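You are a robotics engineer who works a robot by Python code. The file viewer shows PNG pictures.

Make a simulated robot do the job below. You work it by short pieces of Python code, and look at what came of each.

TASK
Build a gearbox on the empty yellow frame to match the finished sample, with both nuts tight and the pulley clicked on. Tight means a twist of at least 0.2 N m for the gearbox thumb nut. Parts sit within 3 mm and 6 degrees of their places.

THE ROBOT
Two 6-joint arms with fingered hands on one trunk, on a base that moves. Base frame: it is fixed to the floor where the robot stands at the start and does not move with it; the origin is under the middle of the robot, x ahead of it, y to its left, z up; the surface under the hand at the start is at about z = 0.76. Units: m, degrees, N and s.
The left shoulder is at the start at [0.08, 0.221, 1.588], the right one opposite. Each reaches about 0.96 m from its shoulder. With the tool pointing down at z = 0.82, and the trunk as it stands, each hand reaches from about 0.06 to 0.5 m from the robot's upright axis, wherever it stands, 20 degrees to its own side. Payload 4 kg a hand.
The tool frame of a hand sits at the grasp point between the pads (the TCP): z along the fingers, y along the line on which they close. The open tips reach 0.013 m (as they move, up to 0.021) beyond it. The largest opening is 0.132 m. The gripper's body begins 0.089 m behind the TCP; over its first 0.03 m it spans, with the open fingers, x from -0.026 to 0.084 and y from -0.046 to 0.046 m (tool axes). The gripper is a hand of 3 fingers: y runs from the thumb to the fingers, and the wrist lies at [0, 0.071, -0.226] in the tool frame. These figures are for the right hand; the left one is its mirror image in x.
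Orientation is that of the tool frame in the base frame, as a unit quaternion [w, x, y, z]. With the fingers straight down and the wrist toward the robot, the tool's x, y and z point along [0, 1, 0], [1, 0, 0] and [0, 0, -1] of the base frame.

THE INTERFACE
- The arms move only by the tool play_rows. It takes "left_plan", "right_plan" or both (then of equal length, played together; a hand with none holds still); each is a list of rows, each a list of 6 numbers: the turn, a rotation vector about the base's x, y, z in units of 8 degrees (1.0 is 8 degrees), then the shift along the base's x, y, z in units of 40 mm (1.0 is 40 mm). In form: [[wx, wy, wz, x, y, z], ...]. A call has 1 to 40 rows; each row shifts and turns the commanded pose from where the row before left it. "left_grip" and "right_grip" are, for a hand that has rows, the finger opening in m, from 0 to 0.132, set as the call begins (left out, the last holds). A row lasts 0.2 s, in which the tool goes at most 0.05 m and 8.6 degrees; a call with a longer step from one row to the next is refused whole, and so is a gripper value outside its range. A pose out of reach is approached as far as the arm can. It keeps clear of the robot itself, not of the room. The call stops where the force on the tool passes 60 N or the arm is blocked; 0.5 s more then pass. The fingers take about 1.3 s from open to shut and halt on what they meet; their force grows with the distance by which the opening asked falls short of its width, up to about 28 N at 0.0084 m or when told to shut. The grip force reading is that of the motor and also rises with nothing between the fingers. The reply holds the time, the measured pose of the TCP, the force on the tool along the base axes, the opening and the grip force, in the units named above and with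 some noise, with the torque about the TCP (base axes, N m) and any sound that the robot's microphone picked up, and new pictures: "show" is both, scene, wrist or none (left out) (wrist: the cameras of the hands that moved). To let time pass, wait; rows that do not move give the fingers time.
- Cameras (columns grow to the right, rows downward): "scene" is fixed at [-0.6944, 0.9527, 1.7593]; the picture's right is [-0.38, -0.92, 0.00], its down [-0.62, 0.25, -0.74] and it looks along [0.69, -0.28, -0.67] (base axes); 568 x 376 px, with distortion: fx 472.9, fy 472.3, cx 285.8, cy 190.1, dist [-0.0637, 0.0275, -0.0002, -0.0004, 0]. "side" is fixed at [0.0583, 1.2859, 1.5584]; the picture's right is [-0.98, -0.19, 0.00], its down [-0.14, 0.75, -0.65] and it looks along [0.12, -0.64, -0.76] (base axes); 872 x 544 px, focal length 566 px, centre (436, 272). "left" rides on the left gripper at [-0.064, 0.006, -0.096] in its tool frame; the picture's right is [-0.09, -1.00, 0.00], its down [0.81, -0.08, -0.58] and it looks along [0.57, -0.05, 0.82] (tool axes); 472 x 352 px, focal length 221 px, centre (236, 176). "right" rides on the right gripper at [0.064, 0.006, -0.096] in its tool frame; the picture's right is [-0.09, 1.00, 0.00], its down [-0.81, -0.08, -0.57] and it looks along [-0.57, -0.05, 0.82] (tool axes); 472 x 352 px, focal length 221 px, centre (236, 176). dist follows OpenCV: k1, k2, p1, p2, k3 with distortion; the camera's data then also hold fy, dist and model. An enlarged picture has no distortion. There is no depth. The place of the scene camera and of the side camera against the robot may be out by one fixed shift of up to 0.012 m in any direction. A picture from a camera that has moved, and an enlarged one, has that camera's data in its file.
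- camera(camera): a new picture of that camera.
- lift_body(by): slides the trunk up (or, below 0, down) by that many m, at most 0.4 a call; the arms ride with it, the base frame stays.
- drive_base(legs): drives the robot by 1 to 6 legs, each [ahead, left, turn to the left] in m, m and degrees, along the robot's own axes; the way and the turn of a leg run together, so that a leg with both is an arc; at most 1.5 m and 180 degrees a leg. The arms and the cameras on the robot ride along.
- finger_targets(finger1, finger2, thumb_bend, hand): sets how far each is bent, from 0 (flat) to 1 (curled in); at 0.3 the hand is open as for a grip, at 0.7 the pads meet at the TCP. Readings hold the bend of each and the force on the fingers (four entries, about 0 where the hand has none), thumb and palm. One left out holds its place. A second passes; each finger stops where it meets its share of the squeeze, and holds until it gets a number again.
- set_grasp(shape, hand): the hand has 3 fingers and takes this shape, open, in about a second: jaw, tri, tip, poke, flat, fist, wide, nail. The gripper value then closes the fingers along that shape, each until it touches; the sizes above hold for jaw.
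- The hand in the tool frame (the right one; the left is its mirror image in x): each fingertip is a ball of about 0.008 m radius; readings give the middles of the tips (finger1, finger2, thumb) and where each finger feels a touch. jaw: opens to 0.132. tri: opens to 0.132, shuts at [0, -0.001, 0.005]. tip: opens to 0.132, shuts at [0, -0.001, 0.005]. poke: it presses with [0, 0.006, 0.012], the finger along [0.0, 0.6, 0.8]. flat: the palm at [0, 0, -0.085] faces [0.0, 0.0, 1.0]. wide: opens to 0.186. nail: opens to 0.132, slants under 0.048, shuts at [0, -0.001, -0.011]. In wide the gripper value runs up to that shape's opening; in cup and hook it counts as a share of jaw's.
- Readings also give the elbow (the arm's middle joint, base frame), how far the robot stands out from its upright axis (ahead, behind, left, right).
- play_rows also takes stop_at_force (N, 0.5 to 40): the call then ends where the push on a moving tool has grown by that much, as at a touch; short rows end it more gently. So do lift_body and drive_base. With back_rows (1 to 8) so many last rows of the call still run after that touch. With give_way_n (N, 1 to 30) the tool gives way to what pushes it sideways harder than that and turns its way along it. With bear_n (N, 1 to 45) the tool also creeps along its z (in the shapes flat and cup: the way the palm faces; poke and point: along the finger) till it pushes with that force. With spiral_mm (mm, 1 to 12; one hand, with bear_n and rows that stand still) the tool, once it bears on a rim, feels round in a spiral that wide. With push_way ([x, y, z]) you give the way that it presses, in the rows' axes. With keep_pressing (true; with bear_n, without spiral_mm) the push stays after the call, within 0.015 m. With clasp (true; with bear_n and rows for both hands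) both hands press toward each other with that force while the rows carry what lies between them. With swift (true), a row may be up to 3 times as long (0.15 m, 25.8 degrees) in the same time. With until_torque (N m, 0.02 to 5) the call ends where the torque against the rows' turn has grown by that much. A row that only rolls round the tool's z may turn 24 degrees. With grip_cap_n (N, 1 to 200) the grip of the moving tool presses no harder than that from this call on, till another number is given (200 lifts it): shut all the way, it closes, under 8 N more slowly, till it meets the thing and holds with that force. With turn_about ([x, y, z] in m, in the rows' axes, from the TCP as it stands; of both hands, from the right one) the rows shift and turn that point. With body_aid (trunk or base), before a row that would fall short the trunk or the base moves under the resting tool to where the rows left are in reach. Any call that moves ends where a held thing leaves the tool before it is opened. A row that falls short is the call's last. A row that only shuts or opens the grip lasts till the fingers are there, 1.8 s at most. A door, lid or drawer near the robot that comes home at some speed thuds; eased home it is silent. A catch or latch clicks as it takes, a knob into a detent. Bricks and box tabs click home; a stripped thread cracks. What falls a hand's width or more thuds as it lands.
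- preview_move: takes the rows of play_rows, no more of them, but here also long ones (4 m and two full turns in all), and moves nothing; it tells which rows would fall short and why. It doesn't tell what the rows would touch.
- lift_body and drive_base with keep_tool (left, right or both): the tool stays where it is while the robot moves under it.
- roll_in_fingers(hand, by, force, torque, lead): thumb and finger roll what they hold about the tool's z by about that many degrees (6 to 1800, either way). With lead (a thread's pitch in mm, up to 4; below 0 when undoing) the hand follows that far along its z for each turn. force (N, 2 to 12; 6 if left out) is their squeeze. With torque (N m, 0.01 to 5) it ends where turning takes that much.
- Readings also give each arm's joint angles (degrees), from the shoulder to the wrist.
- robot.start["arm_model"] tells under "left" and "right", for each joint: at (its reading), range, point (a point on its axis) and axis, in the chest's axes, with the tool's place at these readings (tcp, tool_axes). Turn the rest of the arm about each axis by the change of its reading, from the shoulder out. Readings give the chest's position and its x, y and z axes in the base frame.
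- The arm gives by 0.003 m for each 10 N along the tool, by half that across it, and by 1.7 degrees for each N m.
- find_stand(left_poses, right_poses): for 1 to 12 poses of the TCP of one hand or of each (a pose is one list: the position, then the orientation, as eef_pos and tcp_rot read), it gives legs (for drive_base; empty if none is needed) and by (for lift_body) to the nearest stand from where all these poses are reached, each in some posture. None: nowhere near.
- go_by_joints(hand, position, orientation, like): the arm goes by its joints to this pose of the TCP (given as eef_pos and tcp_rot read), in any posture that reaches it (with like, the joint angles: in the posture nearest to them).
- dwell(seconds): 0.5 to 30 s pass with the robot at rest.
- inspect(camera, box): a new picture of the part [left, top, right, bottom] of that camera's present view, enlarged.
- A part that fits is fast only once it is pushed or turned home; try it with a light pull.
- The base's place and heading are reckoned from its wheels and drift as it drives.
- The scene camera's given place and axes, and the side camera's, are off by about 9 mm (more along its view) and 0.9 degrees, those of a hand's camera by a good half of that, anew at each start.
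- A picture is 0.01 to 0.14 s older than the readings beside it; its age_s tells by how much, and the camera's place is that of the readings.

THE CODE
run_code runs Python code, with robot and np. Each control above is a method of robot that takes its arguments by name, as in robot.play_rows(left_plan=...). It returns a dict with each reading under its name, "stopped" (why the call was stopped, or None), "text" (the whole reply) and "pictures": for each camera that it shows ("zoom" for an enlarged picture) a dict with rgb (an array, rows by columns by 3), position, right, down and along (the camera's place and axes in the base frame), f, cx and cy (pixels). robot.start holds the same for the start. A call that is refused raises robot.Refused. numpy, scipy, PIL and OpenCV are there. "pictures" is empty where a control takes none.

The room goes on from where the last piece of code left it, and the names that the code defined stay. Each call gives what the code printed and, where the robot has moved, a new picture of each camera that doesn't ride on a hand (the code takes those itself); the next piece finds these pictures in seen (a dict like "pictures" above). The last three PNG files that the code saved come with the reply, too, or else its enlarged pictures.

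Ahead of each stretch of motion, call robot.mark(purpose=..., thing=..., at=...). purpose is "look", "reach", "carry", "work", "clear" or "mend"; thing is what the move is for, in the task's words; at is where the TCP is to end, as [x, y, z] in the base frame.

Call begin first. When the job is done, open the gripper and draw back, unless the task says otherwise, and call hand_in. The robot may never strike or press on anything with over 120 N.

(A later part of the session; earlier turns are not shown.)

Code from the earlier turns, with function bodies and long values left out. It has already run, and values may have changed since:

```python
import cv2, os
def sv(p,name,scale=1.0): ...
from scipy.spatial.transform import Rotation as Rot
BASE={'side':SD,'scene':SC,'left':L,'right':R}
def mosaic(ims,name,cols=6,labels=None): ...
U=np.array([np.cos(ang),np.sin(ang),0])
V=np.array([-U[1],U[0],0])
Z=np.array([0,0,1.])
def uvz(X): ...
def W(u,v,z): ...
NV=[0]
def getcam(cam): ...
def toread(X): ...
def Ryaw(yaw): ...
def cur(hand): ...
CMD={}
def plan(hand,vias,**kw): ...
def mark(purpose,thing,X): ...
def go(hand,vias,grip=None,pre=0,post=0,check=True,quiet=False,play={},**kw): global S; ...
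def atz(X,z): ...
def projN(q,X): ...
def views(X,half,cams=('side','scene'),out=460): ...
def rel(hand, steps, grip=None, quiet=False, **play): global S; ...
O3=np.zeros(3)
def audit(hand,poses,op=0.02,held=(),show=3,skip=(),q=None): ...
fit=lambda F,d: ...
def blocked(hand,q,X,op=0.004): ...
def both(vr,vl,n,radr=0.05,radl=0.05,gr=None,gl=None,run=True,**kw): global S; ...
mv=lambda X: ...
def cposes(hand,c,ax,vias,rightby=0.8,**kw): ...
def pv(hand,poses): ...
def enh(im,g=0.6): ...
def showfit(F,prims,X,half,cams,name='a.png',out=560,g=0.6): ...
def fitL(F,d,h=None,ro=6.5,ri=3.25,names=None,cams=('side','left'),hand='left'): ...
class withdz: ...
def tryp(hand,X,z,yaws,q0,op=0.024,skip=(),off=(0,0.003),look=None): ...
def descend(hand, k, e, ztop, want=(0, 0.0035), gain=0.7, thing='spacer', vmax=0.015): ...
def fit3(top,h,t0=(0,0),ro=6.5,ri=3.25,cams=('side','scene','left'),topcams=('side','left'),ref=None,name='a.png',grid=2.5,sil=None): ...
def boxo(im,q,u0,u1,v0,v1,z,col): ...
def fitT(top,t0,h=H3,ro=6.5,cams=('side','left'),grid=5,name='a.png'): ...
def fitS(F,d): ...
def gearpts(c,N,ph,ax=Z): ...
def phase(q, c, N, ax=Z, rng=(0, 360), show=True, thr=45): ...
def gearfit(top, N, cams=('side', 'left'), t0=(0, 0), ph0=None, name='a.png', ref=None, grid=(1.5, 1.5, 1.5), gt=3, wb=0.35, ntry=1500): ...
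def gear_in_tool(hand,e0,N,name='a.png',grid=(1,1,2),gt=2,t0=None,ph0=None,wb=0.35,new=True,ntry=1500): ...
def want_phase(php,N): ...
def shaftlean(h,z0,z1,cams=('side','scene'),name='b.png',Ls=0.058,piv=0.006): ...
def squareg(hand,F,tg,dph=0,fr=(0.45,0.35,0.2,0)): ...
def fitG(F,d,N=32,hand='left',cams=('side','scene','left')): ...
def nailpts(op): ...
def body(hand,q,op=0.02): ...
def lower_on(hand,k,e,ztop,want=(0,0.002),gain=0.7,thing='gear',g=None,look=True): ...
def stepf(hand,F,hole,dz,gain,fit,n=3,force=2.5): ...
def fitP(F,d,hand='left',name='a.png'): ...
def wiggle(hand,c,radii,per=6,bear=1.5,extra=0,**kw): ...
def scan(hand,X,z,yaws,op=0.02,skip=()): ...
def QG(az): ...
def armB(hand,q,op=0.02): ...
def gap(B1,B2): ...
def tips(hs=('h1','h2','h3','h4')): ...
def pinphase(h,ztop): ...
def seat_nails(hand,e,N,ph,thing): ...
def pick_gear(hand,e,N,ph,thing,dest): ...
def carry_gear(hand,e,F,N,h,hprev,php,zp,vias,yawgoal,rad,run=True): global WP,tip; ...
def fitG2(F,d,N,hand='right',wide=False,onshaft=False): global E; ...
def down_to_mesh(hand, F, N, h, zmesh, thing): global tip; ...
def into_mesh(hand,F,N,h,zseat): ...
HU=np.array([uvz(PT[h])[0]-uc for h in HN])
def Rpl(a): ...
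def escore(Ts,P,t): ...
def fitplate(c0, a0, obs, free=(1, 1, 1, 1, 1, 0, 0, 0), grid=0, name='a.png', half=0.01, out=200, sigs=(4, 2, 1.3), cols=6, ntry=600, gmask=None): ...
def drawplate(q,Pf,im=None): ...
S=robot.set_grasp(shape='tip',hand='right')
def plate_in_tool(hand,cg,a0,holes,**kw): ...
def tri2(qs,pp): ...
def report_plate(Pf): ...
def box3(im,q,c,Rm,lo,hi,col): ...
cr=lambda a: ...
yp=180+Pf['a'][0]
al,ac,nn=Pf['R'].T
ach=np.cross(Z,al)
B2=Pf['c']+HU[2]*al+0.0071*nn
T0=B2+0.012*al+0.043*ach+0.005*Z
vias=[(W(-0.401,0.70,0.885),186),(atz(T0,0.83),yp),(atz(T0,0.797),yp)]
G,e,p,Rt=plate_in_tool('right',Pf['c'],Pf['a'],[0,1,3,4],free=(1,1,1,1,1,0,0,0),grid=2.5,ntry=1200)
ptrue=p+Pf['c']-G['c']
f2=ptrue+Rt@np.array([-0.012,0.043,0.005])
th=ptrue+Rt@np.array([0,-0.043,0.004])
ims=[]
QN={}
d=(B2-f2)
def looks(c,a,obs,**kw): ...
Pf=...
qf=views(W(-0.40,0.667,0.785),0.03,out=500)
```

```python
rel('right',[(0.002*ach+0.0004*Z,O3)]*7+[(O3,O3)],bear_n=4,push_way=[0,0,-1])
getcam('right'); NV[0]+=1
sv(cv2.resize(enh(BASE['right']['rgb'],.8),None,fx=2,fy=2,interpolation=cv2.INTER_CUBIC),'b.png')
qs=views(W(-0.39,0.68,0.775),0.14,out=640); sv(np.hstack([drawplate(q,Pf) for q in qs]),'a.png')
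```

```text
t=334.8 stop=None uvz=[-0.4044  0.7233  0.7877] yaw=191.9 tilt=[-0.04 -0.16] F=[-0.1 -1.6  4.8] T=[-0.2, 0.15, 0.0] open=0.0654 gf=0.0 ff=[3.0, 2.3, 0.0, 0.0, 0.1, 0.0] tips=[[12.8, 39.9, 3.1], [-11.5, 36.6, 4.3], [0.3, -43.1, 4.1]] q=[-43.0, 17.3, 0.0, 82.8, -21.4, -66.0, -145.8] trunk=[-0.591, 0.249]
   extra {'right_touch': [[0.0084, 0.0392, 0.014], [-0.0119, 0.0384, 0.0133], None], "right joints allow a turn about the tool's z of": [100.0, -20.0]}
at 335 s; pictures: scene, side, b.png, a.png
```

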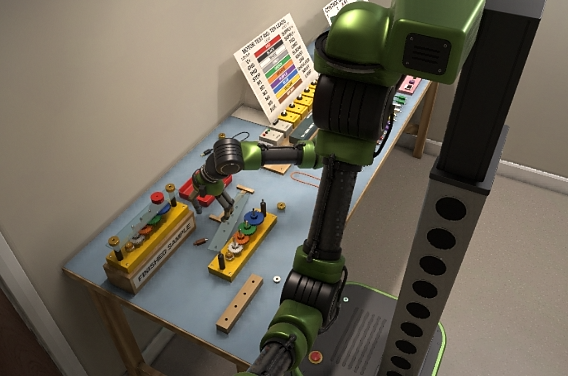

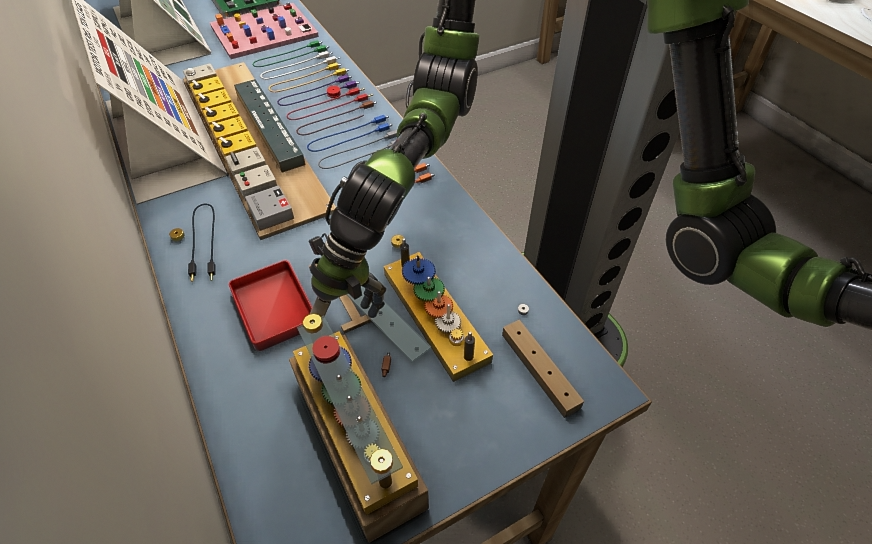

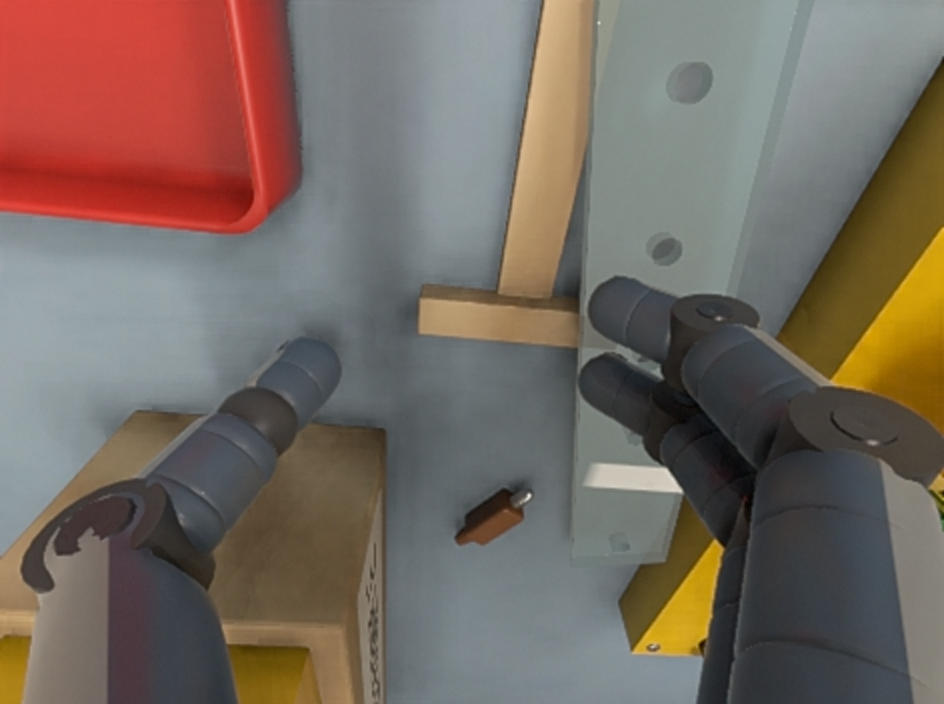

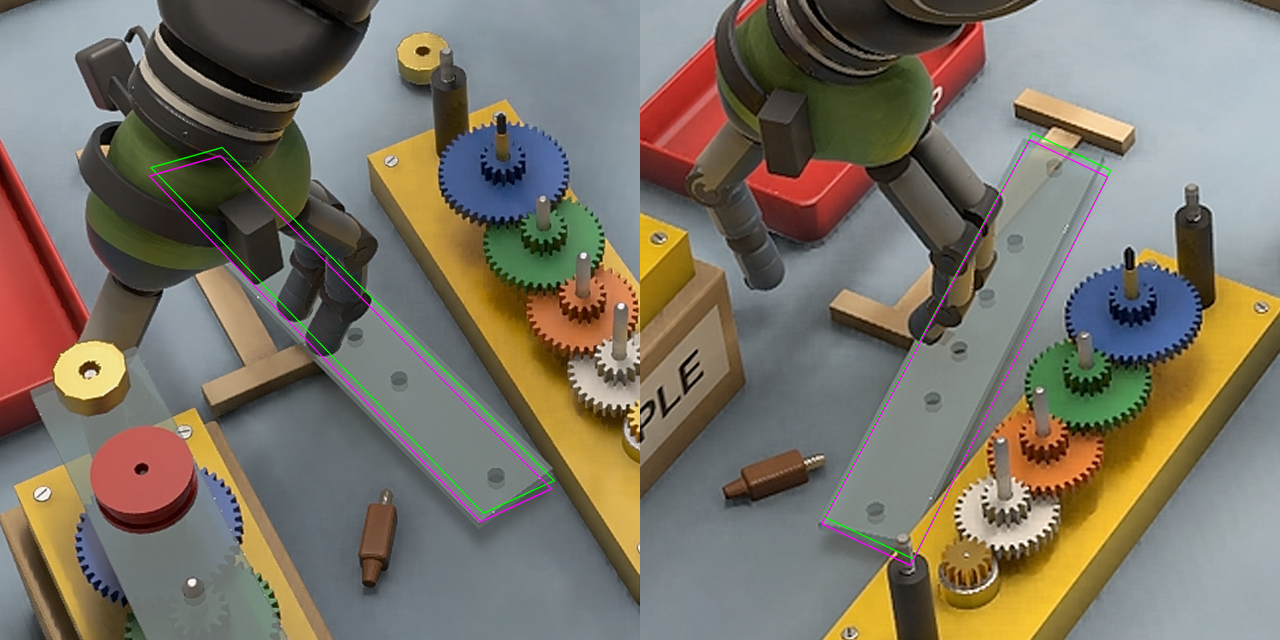

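```python
Pf0=Pf
Xs=[tri2(qs,pp) for pp in([(496,474),(235,509)],[(399,379),(293,399)],[(355,334),(319,348)])]
for X in Xs: print((uvz(X)*1000).round(1))
d_=Xs[2]-Xs[0]; yw=np.degrees(np.arctan2(d_@V,d_@U)); cg=Xs[0]-d_/np.linalg.norm(d_)*HU[0]; print(yw,uvz(cg))
Pf=fitplate(cg,(yw,0,2),[('side',i) for i in range(3)]+[('scene',i) for i in range(6)],free=(1,1,1,1,1,1,0,0),grid=1.5,name='c.png',cols=5)
G,e,p,Rt=plate_in_tool('right',Pf['c'],Pf['a'],[0,3,4],free=(1,1,1,1,1,1,0,0),grid=2,ntry=1200,name='b.png')
ptrue=p+Pf['c']-G['c']
for X in S['right_touch'][:2]: print('touch on plate',(Pf['R'].T@(ptrue+Rt@np.array(X)-Pf['c'])*1000).round(1))
for X in(W(-0.406,0.679,0.7716),W(-0.394,0.679,0.7716)): print('batten corner on plate',(Pf['R'].T@(X-Pf['c'])*1000).round(1))
qf=views(W(-0.40,0.675,0.78),0.035,out=500); sv(np.hstack([drawplate(q,Pf) for q in qf]),'a.png')
```

```text
[-499.2  649.5  777.4]
[-435.7  663.6  776. ]
[-405.4  670.1  776.5]
12.39936365868232 [-0.3927  0.6729  0.7764]
plate [-392.75  673.08  776.6 ] yaw/pitch/roll [12.4  -0.28  0.14] T,r [5.   3.72] scores [0.88 0.9  0.66 0.7  0.82 0.66 0.41 0.54 0.54]
plate [-392.92  673.05  776.69] yaw/pitch/roll [12.61 -0.36 -0.44] T,r [5.   3.72] scores [0.65 0.91 0.89]
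   tool [-404.34  723.98  788.82] plate in tool [ 0.61 52.17 12.21] plate axes in tool (deg) [-0.36 -0.24 -0.61]
touch on plate [ 7.9 12.9 -1.8]
touch on plate [-12.4  13.9  -1.2]
batten corner on plate [-11.7   8.6  -5.1]
batten corner on plate [ 0.1  6.  -5. ]
at 335 s; pictures: c.png, b.png, a.png
```

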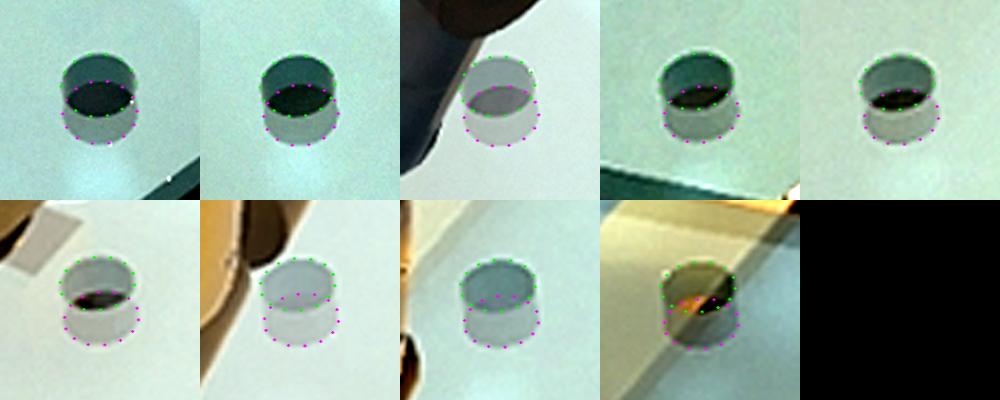

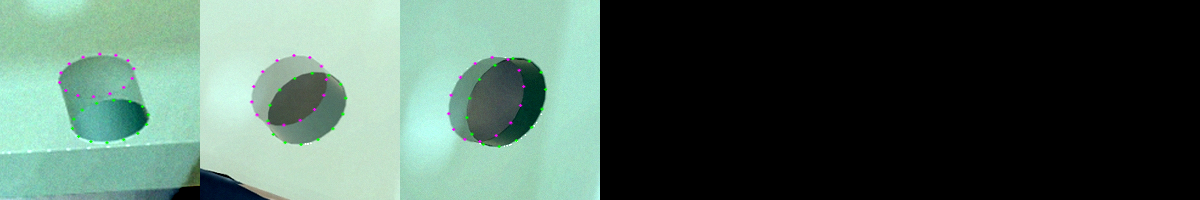

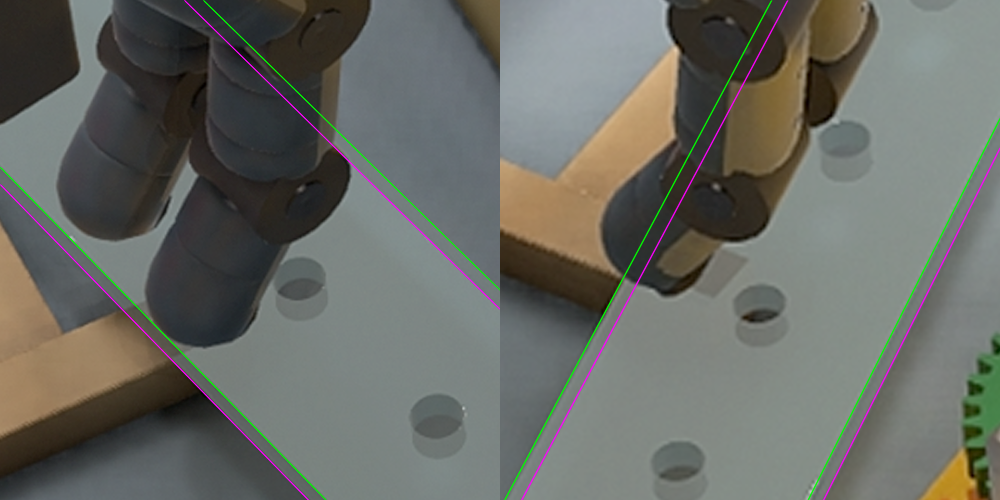

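```python
CMD['right']=(toread(ptrue),Ryaw(yp))
T1=B2+0.012*al+0.068*ach+0.005*Z
P=[(toread(atz(T1,0.80)),Ryaw(yp)),(toread(T1),Ryaw(yp)),(toread(W(-0.389,0.760,0.789)),Ryaw(188))]
audit('right',P,0.12,show=1); print(pv('right',P))
mark('mend','plate',atz(T1,0.80))
rel('right',[(0.002*Z,O3),(0.003*Z,O3),(0.005*Z,O3),(0.006*Z,O3)],quiet=True)
d=atz(T1,0.799)-cur('right')[:3]
rel('right',[(d*0.5*[1,1,0],O3),(d*0.5*[1,1,0],O3),(d*[0,0,0.6],O3),(d*[0,0,0.4],O3)],grip=0.12)
Pf=fitplate(Pf0['c'],Pf0['a'],[('side',0),('side',1),('scene',0),('scene',1),('scene',5),('scene',4)],free=(1,1,1,1,1,1,0,0),grid=2,name='c.png')
G,e,p,Rt=plate_in_tool('right',Pf['c'],Pf['a'],[0,1,3,4],free=(1,1,1,1,1,0,0,0),grid=2.5,ntry=1200,name='b.png')
ptrue=p+Pf['c']-G['c']; f2=ptrue+Rt@np.array([-0.012,S['right_fingertips'][1][1],0.0045])
qf=views(f2+0.01*Z,0.035,out=500); sv(np.hstack([enh(q['rgb'],.6) for q in qf]),'a.png')
```

```text
0 [-0.407  0.734  0.8  ] [ -42   20    0   81  -21  -67 -147] dq 2 0.0 (14, 'gb', 4)  other arm 326
1 [-0.407  0.734  0.785] [ -42   19    0   79  -21  -64 -146] dq 2 0.0 (9, 'bat1', 1)  other arm 330
2 [-0.389  0.76   0.789] [ -39   21    0   77  -22  -64 -145] dq 3 0.0 (6, 'bat1', 1)  other arm 345
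every row is in reach
t=337.6 stop=None uvz=[-0.4063  0.7344  0.7972] yaw=191.9 tilt=[-0.12  0.2 ] F=[ 0.5 -0.4  0. ] T=[-0.01, -0.03, 0.02] open=0.1193 gf=0.1 ff=[0.0, 0.0, 0.0, 0.1, 0.0, 0.1] tips=[[11.5, 68.7, 4.7], [-11.5, 67.6, 4.5], [-0.2, -68.8, 4.0]] q=[-42.5, 18.6, 0.0, 82.3, -21.1, -66.3, -146.5] trunk=[-0.591, 0.249]
   extra {"right joints allow a turn about the tool's z of": [100.0, -20.0]}
plate [-392.35  670.98  773.91] yaw/pitch/roll [12.28 -0.02 21.45] T,r [5.   3.72] scores [0.82 0.84 0.69 0.83 0.53 0.49]
plate [-393.66  672.62  773.24] yaw/pitch/roll [12.33 -0.15 21.45] T,r [5.   3.72] scores [0.6  0.81 0.84 0.76]
   tool [-408.03  735.29  796.58] plate in tool [ 1.25 64.34 23.2 ] plate axes in tool (deg) [21.32 -0.09 -0.47]
at 338 s; pictures: scene, side, c.png, b.png, a.png
```

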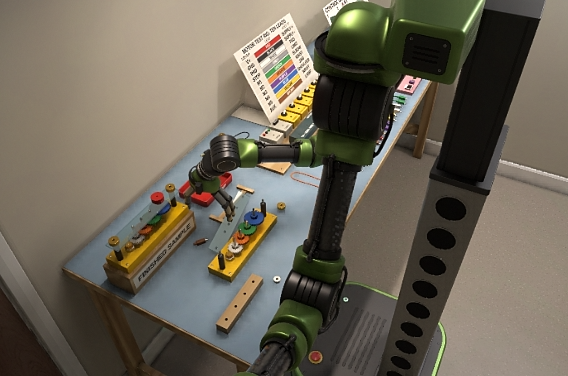

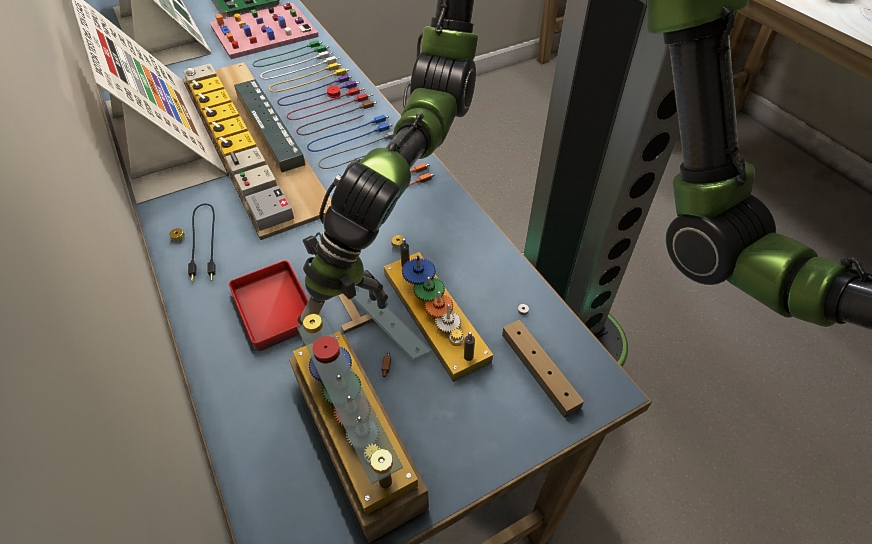

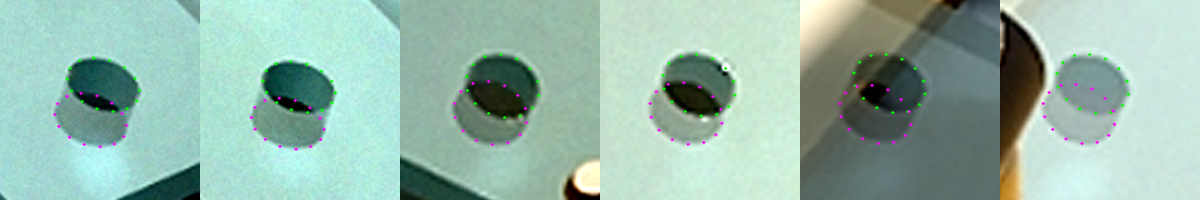

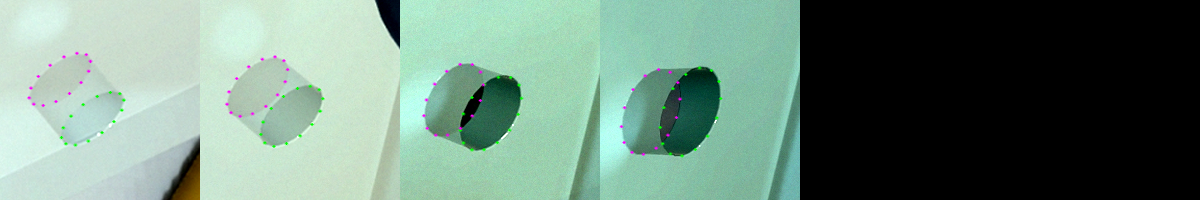

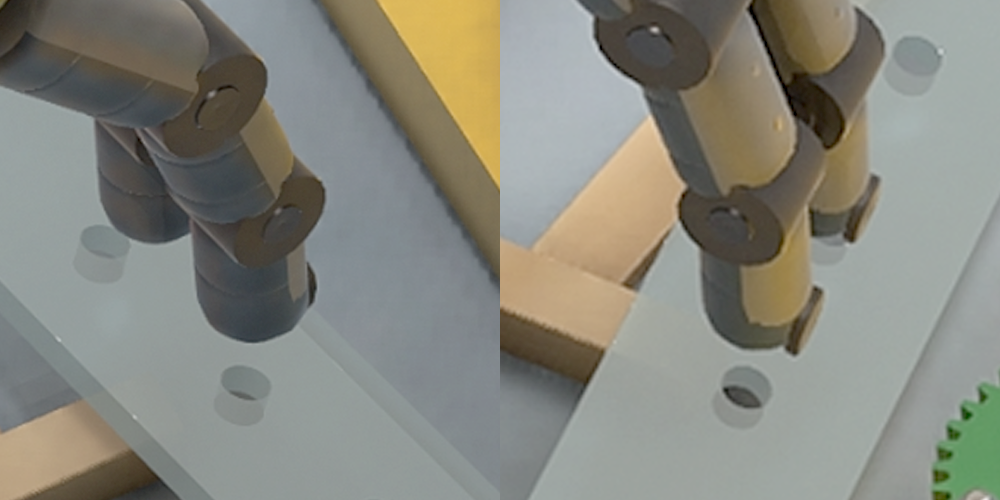

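```python
for n,pp in(('ball',[(251,288),(250,300)]),('dip',[(283,222),(232,226)]),('pip',[(215,107),(150,45)]),('nail',[(314,285),(308,322)])):
    X=tri2(qf,pp); print(n,'in tool',(Rt.T@(X-ptrue)*1000).round(1))
al,ac,nn=Pf['R'].T; ach=np.cross(Z,al); B2=Pf['c']+HU[2]*al+0.0071*nn
d=(B2-f2); print(uvz(d)*1000)
mark('mend','plate',cur('right')[:3]+d+0.016*ach)
rel('right',[(d*[0.7,0.7,0.4],O3),(d*[0.3,0.3,0.3],O3),(d*[0,0,0.25],O3)])
rel('right',[(O3,O3)]*4,bear_n=3.5,push_way=[0,0,-1])
qf=views(B2,0.03,out=500); sv(np.hstack([enh(q['rgb'],.7) for q in qf]),'a.png')
```

```text
ball in tool [-12.1  67.1   3.8]
dip in tool [-19.4  68.9 -17.9]
pip in tool [-20.   60.1 -50.9]
nail in tool [-14.3  75.7   5.7]
[  0.0824   0.6424 -12.1136]
t=338.5 stop=None uvz=[-0.4062  0.7346  0.7854] yaw=191.9 tilt=[-0.12  0.2 ] F=[-0.6 -0.1 -0.6] T=[-0.01, 0.02, -0.03] open=0.1193 gf=0.0 ff=[0.2, 0.0, 0.1, 0.0, 0.1, 0.1] tips=[[11.5, 68.7, 4.7], [-11.5, 67.6, 4.5], [-0.2, -68.8, 4.0]] q=[-42.5, 18.7, 0.0, 80.2, -21.4, -64.4, -145.7] trunk=[-0.591, 0.249]
   extra {"right joints allow a turn about the tool's z of": [110.0, -20.0]}
t=339.6 stop=None uvz=[-0.4075  0.7354  0.7835] yaw=191.9 tilt=[-0.24 -0.28] F=[-0.4 -0.3  3.2] T=[-0.18, 0.16, -0.03] open=0.1195 gf=0.2 ff=[2.2, 0.8, 0.0, 0.1, 0.0, 0.0] tips=[[12.3, 68.7, 4.3], [-12.9, 68.5, 5.3], [-0.2, -68.8, 4.0]] q=[-42.4, 18.9, 0.0, 79.6, -21.2, -64.3, -145.8] trunk=[-0.591, 0.249]
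   extra {'left_mean force': [-0.07, -0.06, 0.07], 'right_mean force': [-0.19, 0.33, 2.09], 'right_touch': [[0.0116, 0.0656, 0.0111], [-0.0104, 0.0665, 0.0106], None], "right joints allow a turn about the tool's z of": [120.0, -20.0]}
at 340 s; pictures: scene, side, a.png
```

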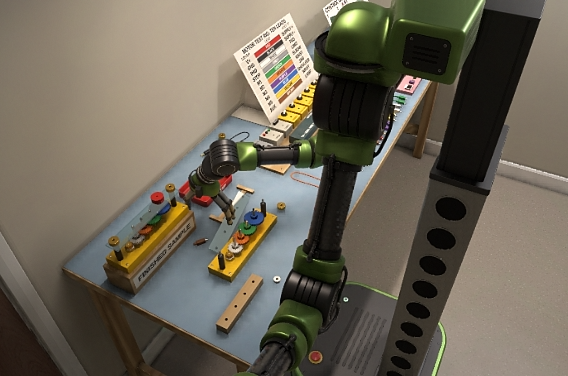

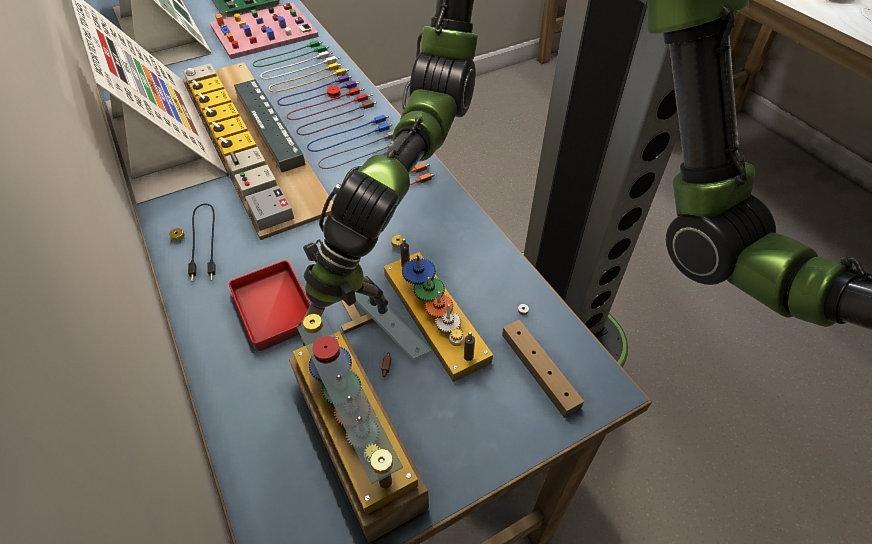

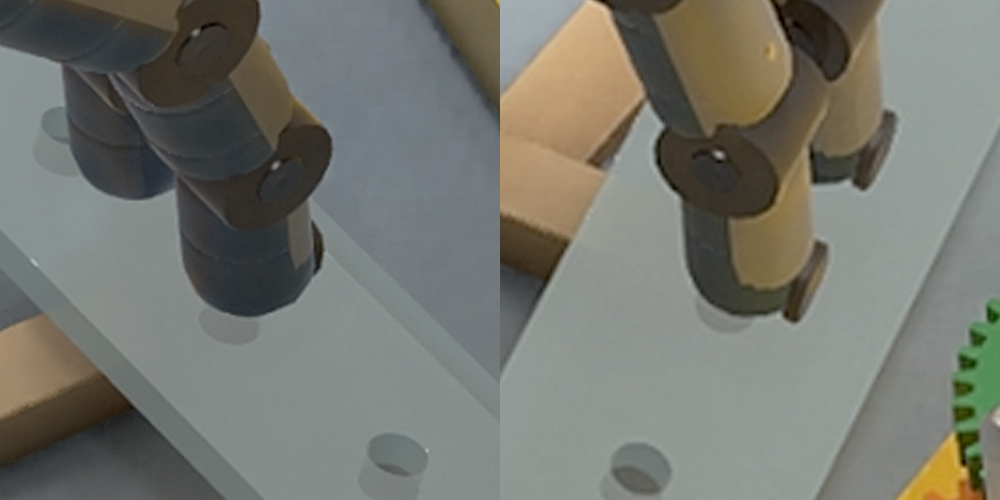

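```python
rel('right',[(0.002*ach+0.0003*Z,O3)]*8+[(O3,O3)],bear_n=4,push_way=[0,0,-1])
getcam('right'); NV[0]+=1
sv(cv2.resize(enh(BASE['right']['rgb'],.8),None,fx=2,fy=2,interpolation=cv2.INTER_CUBIC),'b.png')
qs=views(W(-0.39,0.68,0.775),0.14,out=640); sv(np.hstack([drawplate(q,Pf) for q in qs]),'a.png')
```

```text
t=342.1 stop=None uvz=[-0.4105  0.7495  0.7867] yaw=191.8 tilt=[-0.04 -0.83] F=[-0.1 -2.1  7.1] T=[-0.45, 0.34, 0.01] open=0.1191 gf=0.0 ff=[4.0, 3.5, 0.0, 0.1, 0.0, 0.0] tips=[[11.4, 67.2, 5.8], [-12.8, 67.0, 5.6], [-0.2, -68.8, 4.0]] q=[-41.4, 21.6, 0.0, 76.4, -20.3, -63.9, -146.7] trunk=[-0.591, 0.249]
   extra {'right_touch': [[0.0105, 0.0723, 0.0134], [-0.0116, 0.0706, 0.0128], None], "right joints allow a turn about the tool's z of": [130.0, -20.0]}
at 342 s; pictures: scene, side, b.png, a.png
```

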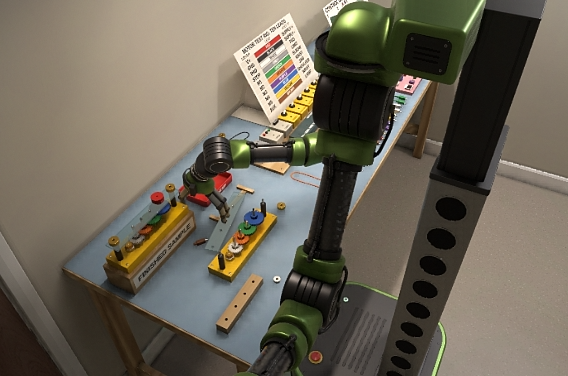

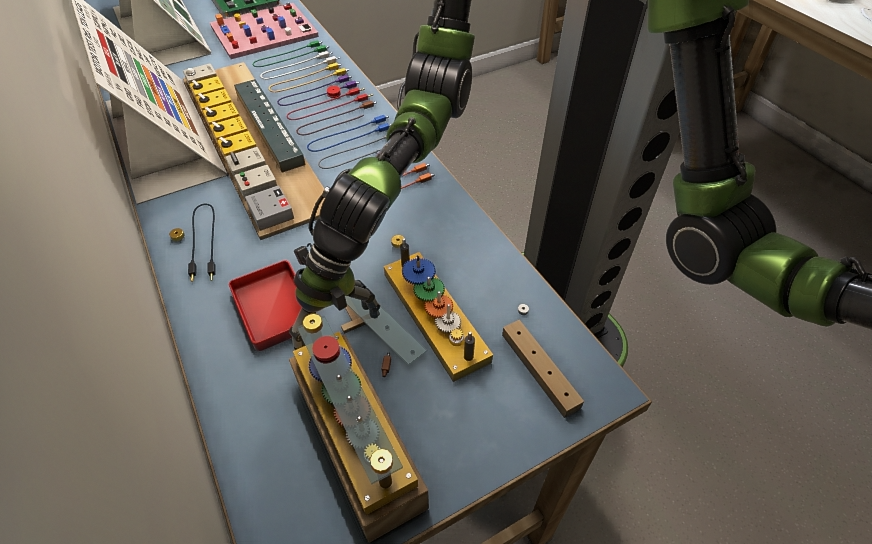

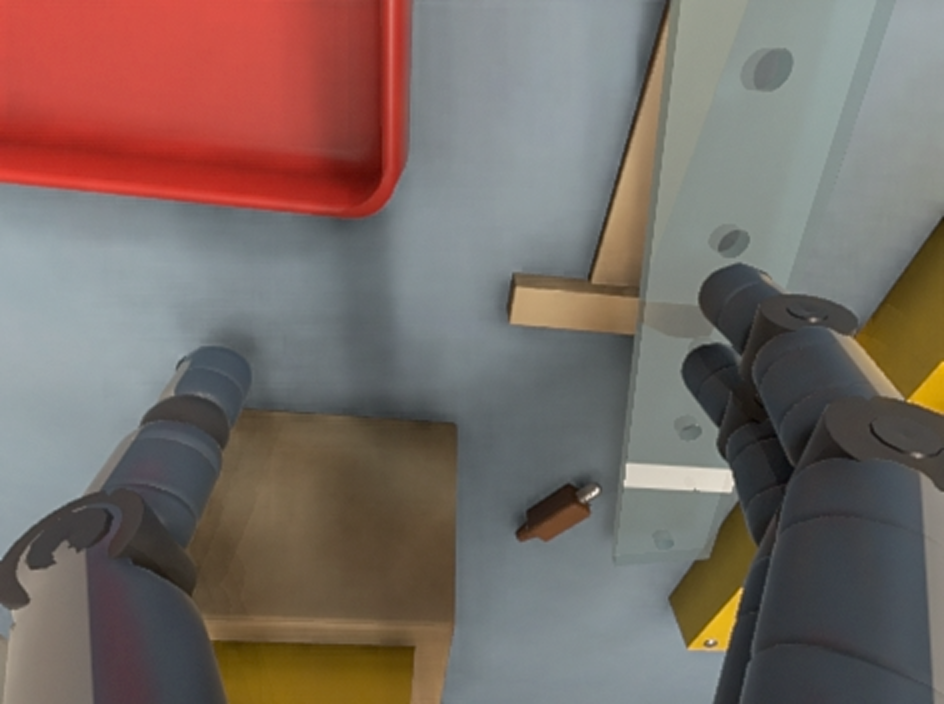

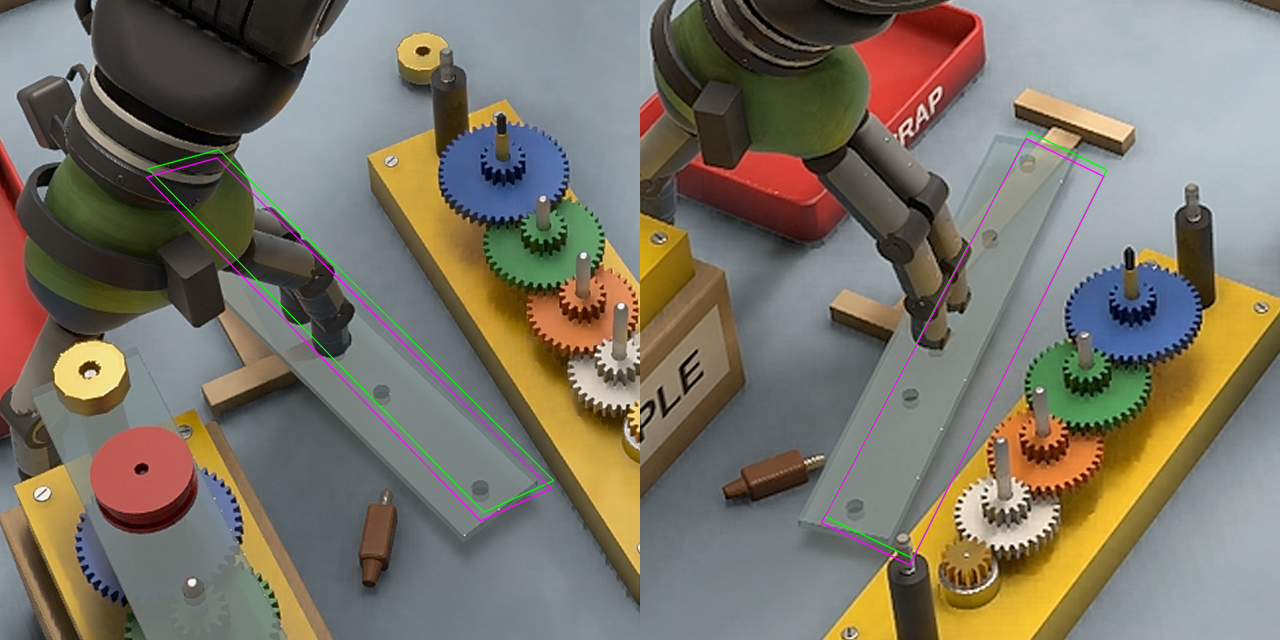

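```python
def plate_from(pp,idx,roll=0,obs=None,**kw):
    Xs=[tri2(qs,x) for x in pp]; d_=Xs[-1]-Xs[0]; yw=np.degrees(np.arctan2(d_@V,d_@U)); cg=Xs[0]-d_/np.linalg.norm(d_)*HU[idx]
    return fitplate(cg,(yw,np.degrees(np.arcsin(d_[2]/np.linalg.norm(d_))),roll),obs,free=(1,1,1,1,1,1,0,0),grid=1.5,name='c.png',cols=5,**kw)
OB2=[('side',0),('side',1),('scene',0),('scene',1),('scene',4),('scene',5)]
Pf=plate_from([[(480,488),(215,505)],[(381,391),(270,395)]],0,obs=OB2)
G,e,p,Rt=plate_in_tool('right',Pf['c'],Pf['a'],[0,1,3,4],free=(1,1,1,1,1,1,0,0),grid=2,ntry=1200,name='b.png')
ptrue=p+Pf['c']-G['c']
for X in S['right_touch'][:2]+S['right_fingertips'][:2]: print('touch/tips on plate',(Pf['R'].T@(ptrue+Rt@np.array(X)-Pf['c'])*1000).round(1))
for X in(W(-0.406,0.679,0.7716),W(-0.394,0.679,0.7716)): print('batten corner on plate',(Pf['R'].T@(X-Pf['c'])*1000).round(1))
qf=views(W(-0.40,0.685,0.78),0.03,out=500); sv(np.hstack([drawplate(q,Pf) for q in qf]),'a.png')
```

```text
plate [-395.58  683.48  776.61] yaw/pitch/roll [13.43 -0.29  0.47] T,r [5.   3.72] scores [0.87 0.89 0.69 0.82 0.58 0.57]
plate [-396.5   682.53  776.89] yaw/pitch/roll [13.47 -0.37 -0.72] T,r [5.   3.72] scores [0.72 0.78 0.81 0.84]
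   tool [-412.05  749.01  787.39] plate in tool [ 1.6  68.09 11.51] plate axes in tool (deg) [ 0.12 -0.11 -1.61]
touch/tips on plate [ 8.8 -4.5 -1.8]
touch/tips on plate [-13.3  -2.2  -1.2]
touch/tips on plate [9.8 0.8 5.7]
touch/tips on plate [-14.4   1.6   5.9]
batten corner on plate [-11.2  -2.   -5.1]
batten corner on plate [ 0.5 -4.8 -5. ]
at 342 s; pictures: c.png, b.png, a.png
```

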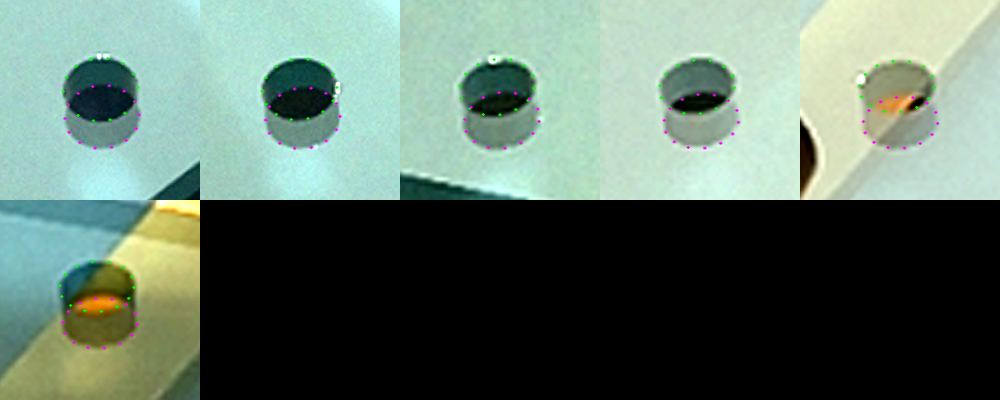

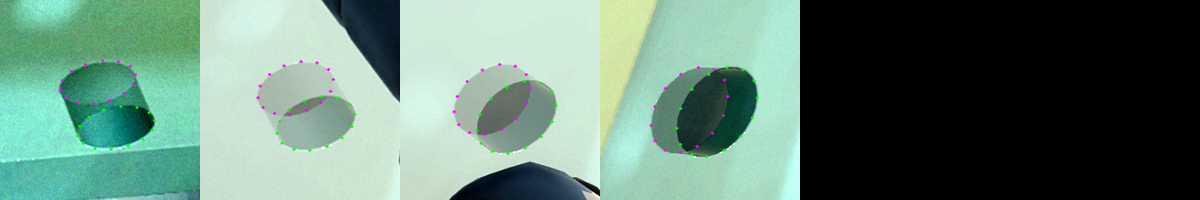

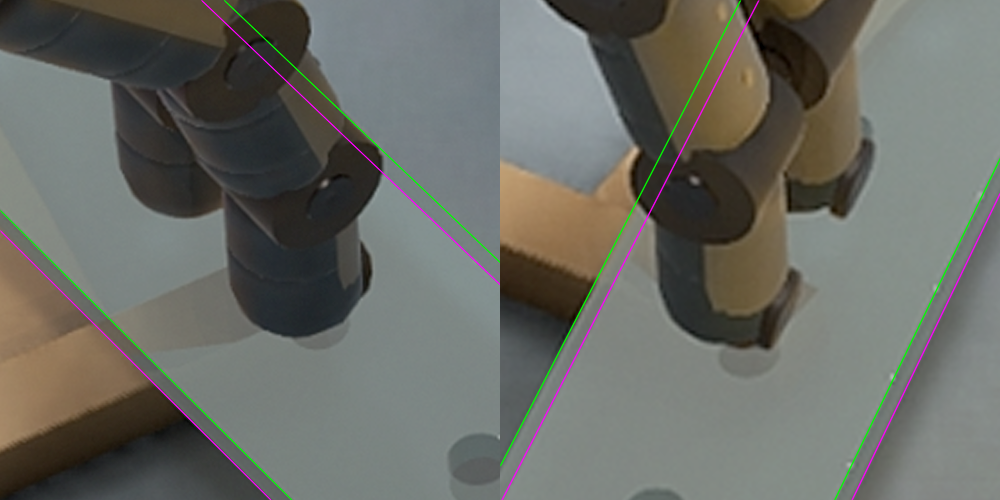

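```python
cg=W(-0.380,0.694,Pf['c'][2]); dyaw=7-Pf['a'][0]; n=9; steps=[]; prev=ptrue.copy()
for i in range(1,n+1):
    t=i/n; cc=Pf['c']+(cg-Pf['c'])*np.array([1,1,0])*t; 
    X=cc+Rot.from_rotvec(np.radians(dyaw*t)*Z).apply(ptrue-Pf['c'])+0.0004*Z*min(i,2); steps.append((X-prev,np.radians(dyaw/n)*Z)); prev=X
print(uvz(prev)); audit('right',[(toread(prev),Ryaw(yp+dyaw))],0.12,show=1)
mark('mend','plate',prev)
rel('right',steps+[(O3,O3)],bear_n=3,push_way=[0,0,-1])
Pf=fitplate(cg,(7,-1,0),OB2,free=(1,1,1,1,1,0,0,0),grid=3.5,name='c.png',cols=6,half=0.014,out=240,ntry=4000)
qs=views(W(-0.39,0.68,0.775),0.14,out=640); sv(np.hstack([drawplate(q,Pf) for q in qs]),'a.png')
```

```text
[-0.388   0.7618  0.7879]
0 [-0.388  0.762  0.788] [ -39   22    0   76  -23  -65 -142] dq 5 0.0 (4, 'bat1', 1)  other arm 345
t=344.5 stop=None uvz=[-0.3881  0.7631  0.7866] yaw=185.7 tilt=[-0.1  -0.05] F=[-0.3 -0.5  2.6] T=[-0.07, 0.17, -0.02] open=0.1205 gf=0.1 ff=[0.2, 2.2, 0.1, 0.0, 0.0, 0.1] tips=[[11.3, 67.6, 6.1], [-12.5, 69.2, 5.2], [-0.2, -68.8, 4.0]] q=[-39.4, 20.8, 0.0, 77.5, -23.0, -65.1, -142.5] trunk=[-0.591, 0.249]
   extra {'right_touch': [None, [-0.0148, 0.0742, 0.012], None], "right joints allow a turn about the tool's z of": [170.0, -20.0]}
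plate [-381.95  698.06  778.01] yaw/pitch/roll [ 6.25 -0.7   0.  ] T,r [5.   3.72] scores [0.13 0.24 0.37 0.16 0.05 0.15]
at 345 s; pictures: scene, side, c.png, a.png
```

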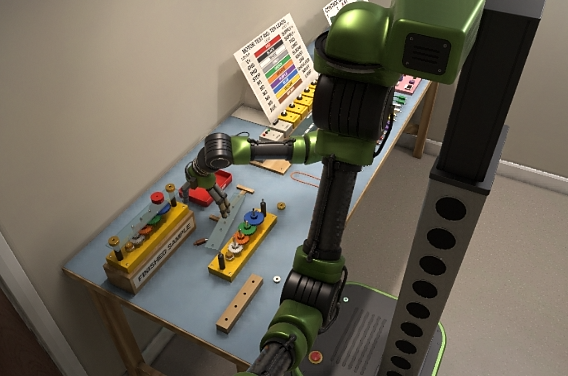

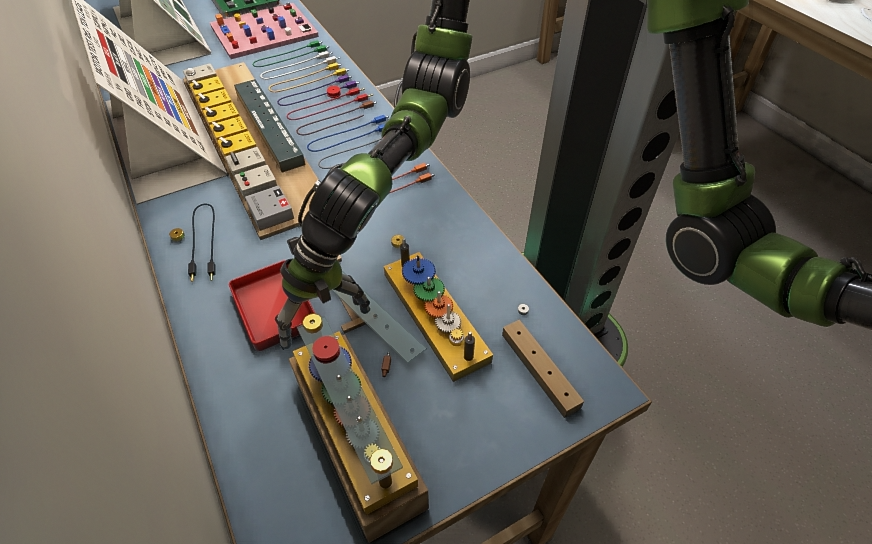

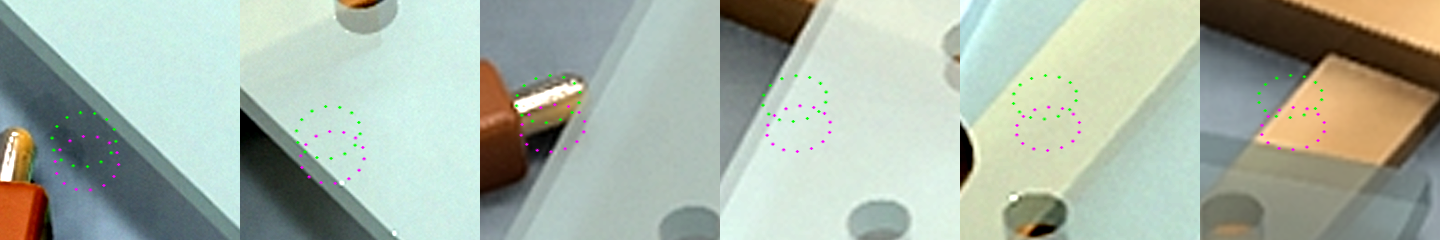

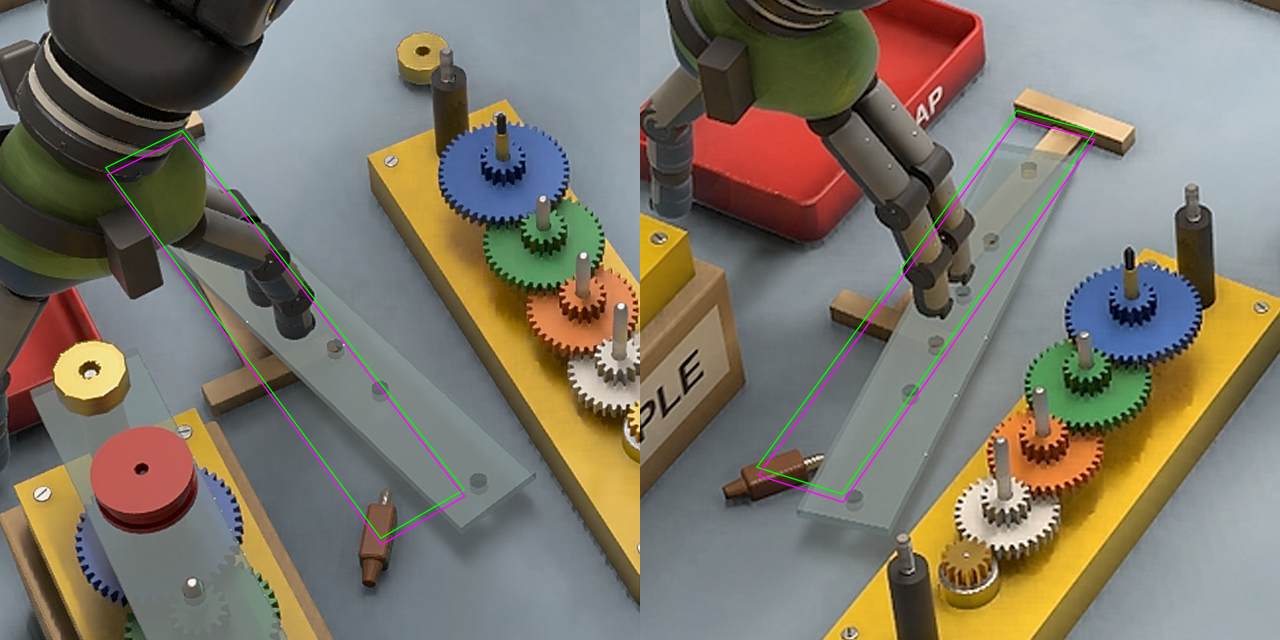

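```python
Pf=plate_from([[(479,481),(214,497)],[(379,388),(269,391)],[(335,346),(295,343)]],0,obs=OB2+[('side',2),('scene',2)])
G,e,p,Rt=plate_in_tool('right',Pf['c'],Pf['a'],[0,1,2,4],free=(1,1,1,1,1,0,0,0),grid=2,ntry=1200,name='b.png')
ptrue=p+Pf['c']-G['c']; CMD['right']=(toread(ptrue),Ryaw(185.7))
al,ac,nn=Pf['R'].T; yp=180+Pf['a'][0]; hov=atz(Pf['c']+0.019*al,0.797)
vias=[(atz(ptrue,0.812),187),(atz(hov,0.812),yp),(hov,yp)]
P=plan('right',vias,rad=0.012,vmax=0.025); print(len(P),pv('right',P)); q_=audit('right',P[:3],0.12,show=1); q_=audit('right',P[2:]+[(toread(atz(hov,0.7775)),Ryaw(yp))],0.05,show=1,q=q_)
```

```text
plate [-394.91  683.63  776.79] yaw/pitch/roll [13.35 -2.76  0.97] T,r [5.   3.72] scores [0.85 0.85 0.69 0.81 0.56 0.53 0.81 0.77]
plate [-395.33  683.65  776.04] yaw/pitch/roll [13.33 -2.91  0.97] T,r [5.   3.72] scores [0.61 0.46 0.07 0.9 ]
   tool [-388.18  762.43  787.08] plate in tool [-14.94  77.7   10.91] plate axes in tool (deg) [ 0.62 -2.74 -7.57]
6 every row is in reach
0 [-0.388  0.762  0.8  ] [ -39   21    0   78  -23  -67 -144] dq 1 0.0 (16, 'bat1', 1)  other arm 343
1 [-0.385  0.747  0.812] [ -40   19    0   84  -21  -69 -146] dq 5 0.0 (23, 'tray', 2)  other arm 337
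2 [-0.382  0.723  0.812] [ -41   16    0   88  -21  -70 -148] dq 5 0.0 (5, 'gb', 4)  other arm 321
0 [-0.382  0.723  0.812] [ -41   16    0   88  -21  -70 -148] dq 0 0.0 (22, 'tray', 2)  other arm 321
1 [-0.378  0.7    0.812] [ -43   13    0   93  -20  -71 -149] dq 4 0.0 (16, 'gb', 4)  other arm 305
2 [-0.377  0.688  0.804] [ -43   11    0   94  -20  -70 -149] dq 2 0.0 (5, 'gb', 4)  other arm 301
3 [-0.376  0.688  0.797] [ -43   11    0   93  -20  -69 -148] dq 1 0.0 (5, 'gb', 4)  other arm 303
4 [-0.376  0.688  0.778] [ -43   10    0   90  -21  -66 -147] dq 3 0.0 (-2, 'frame', 4)  other arm 310
at 345 s; pictures: scene, side, c.png, b.png
```

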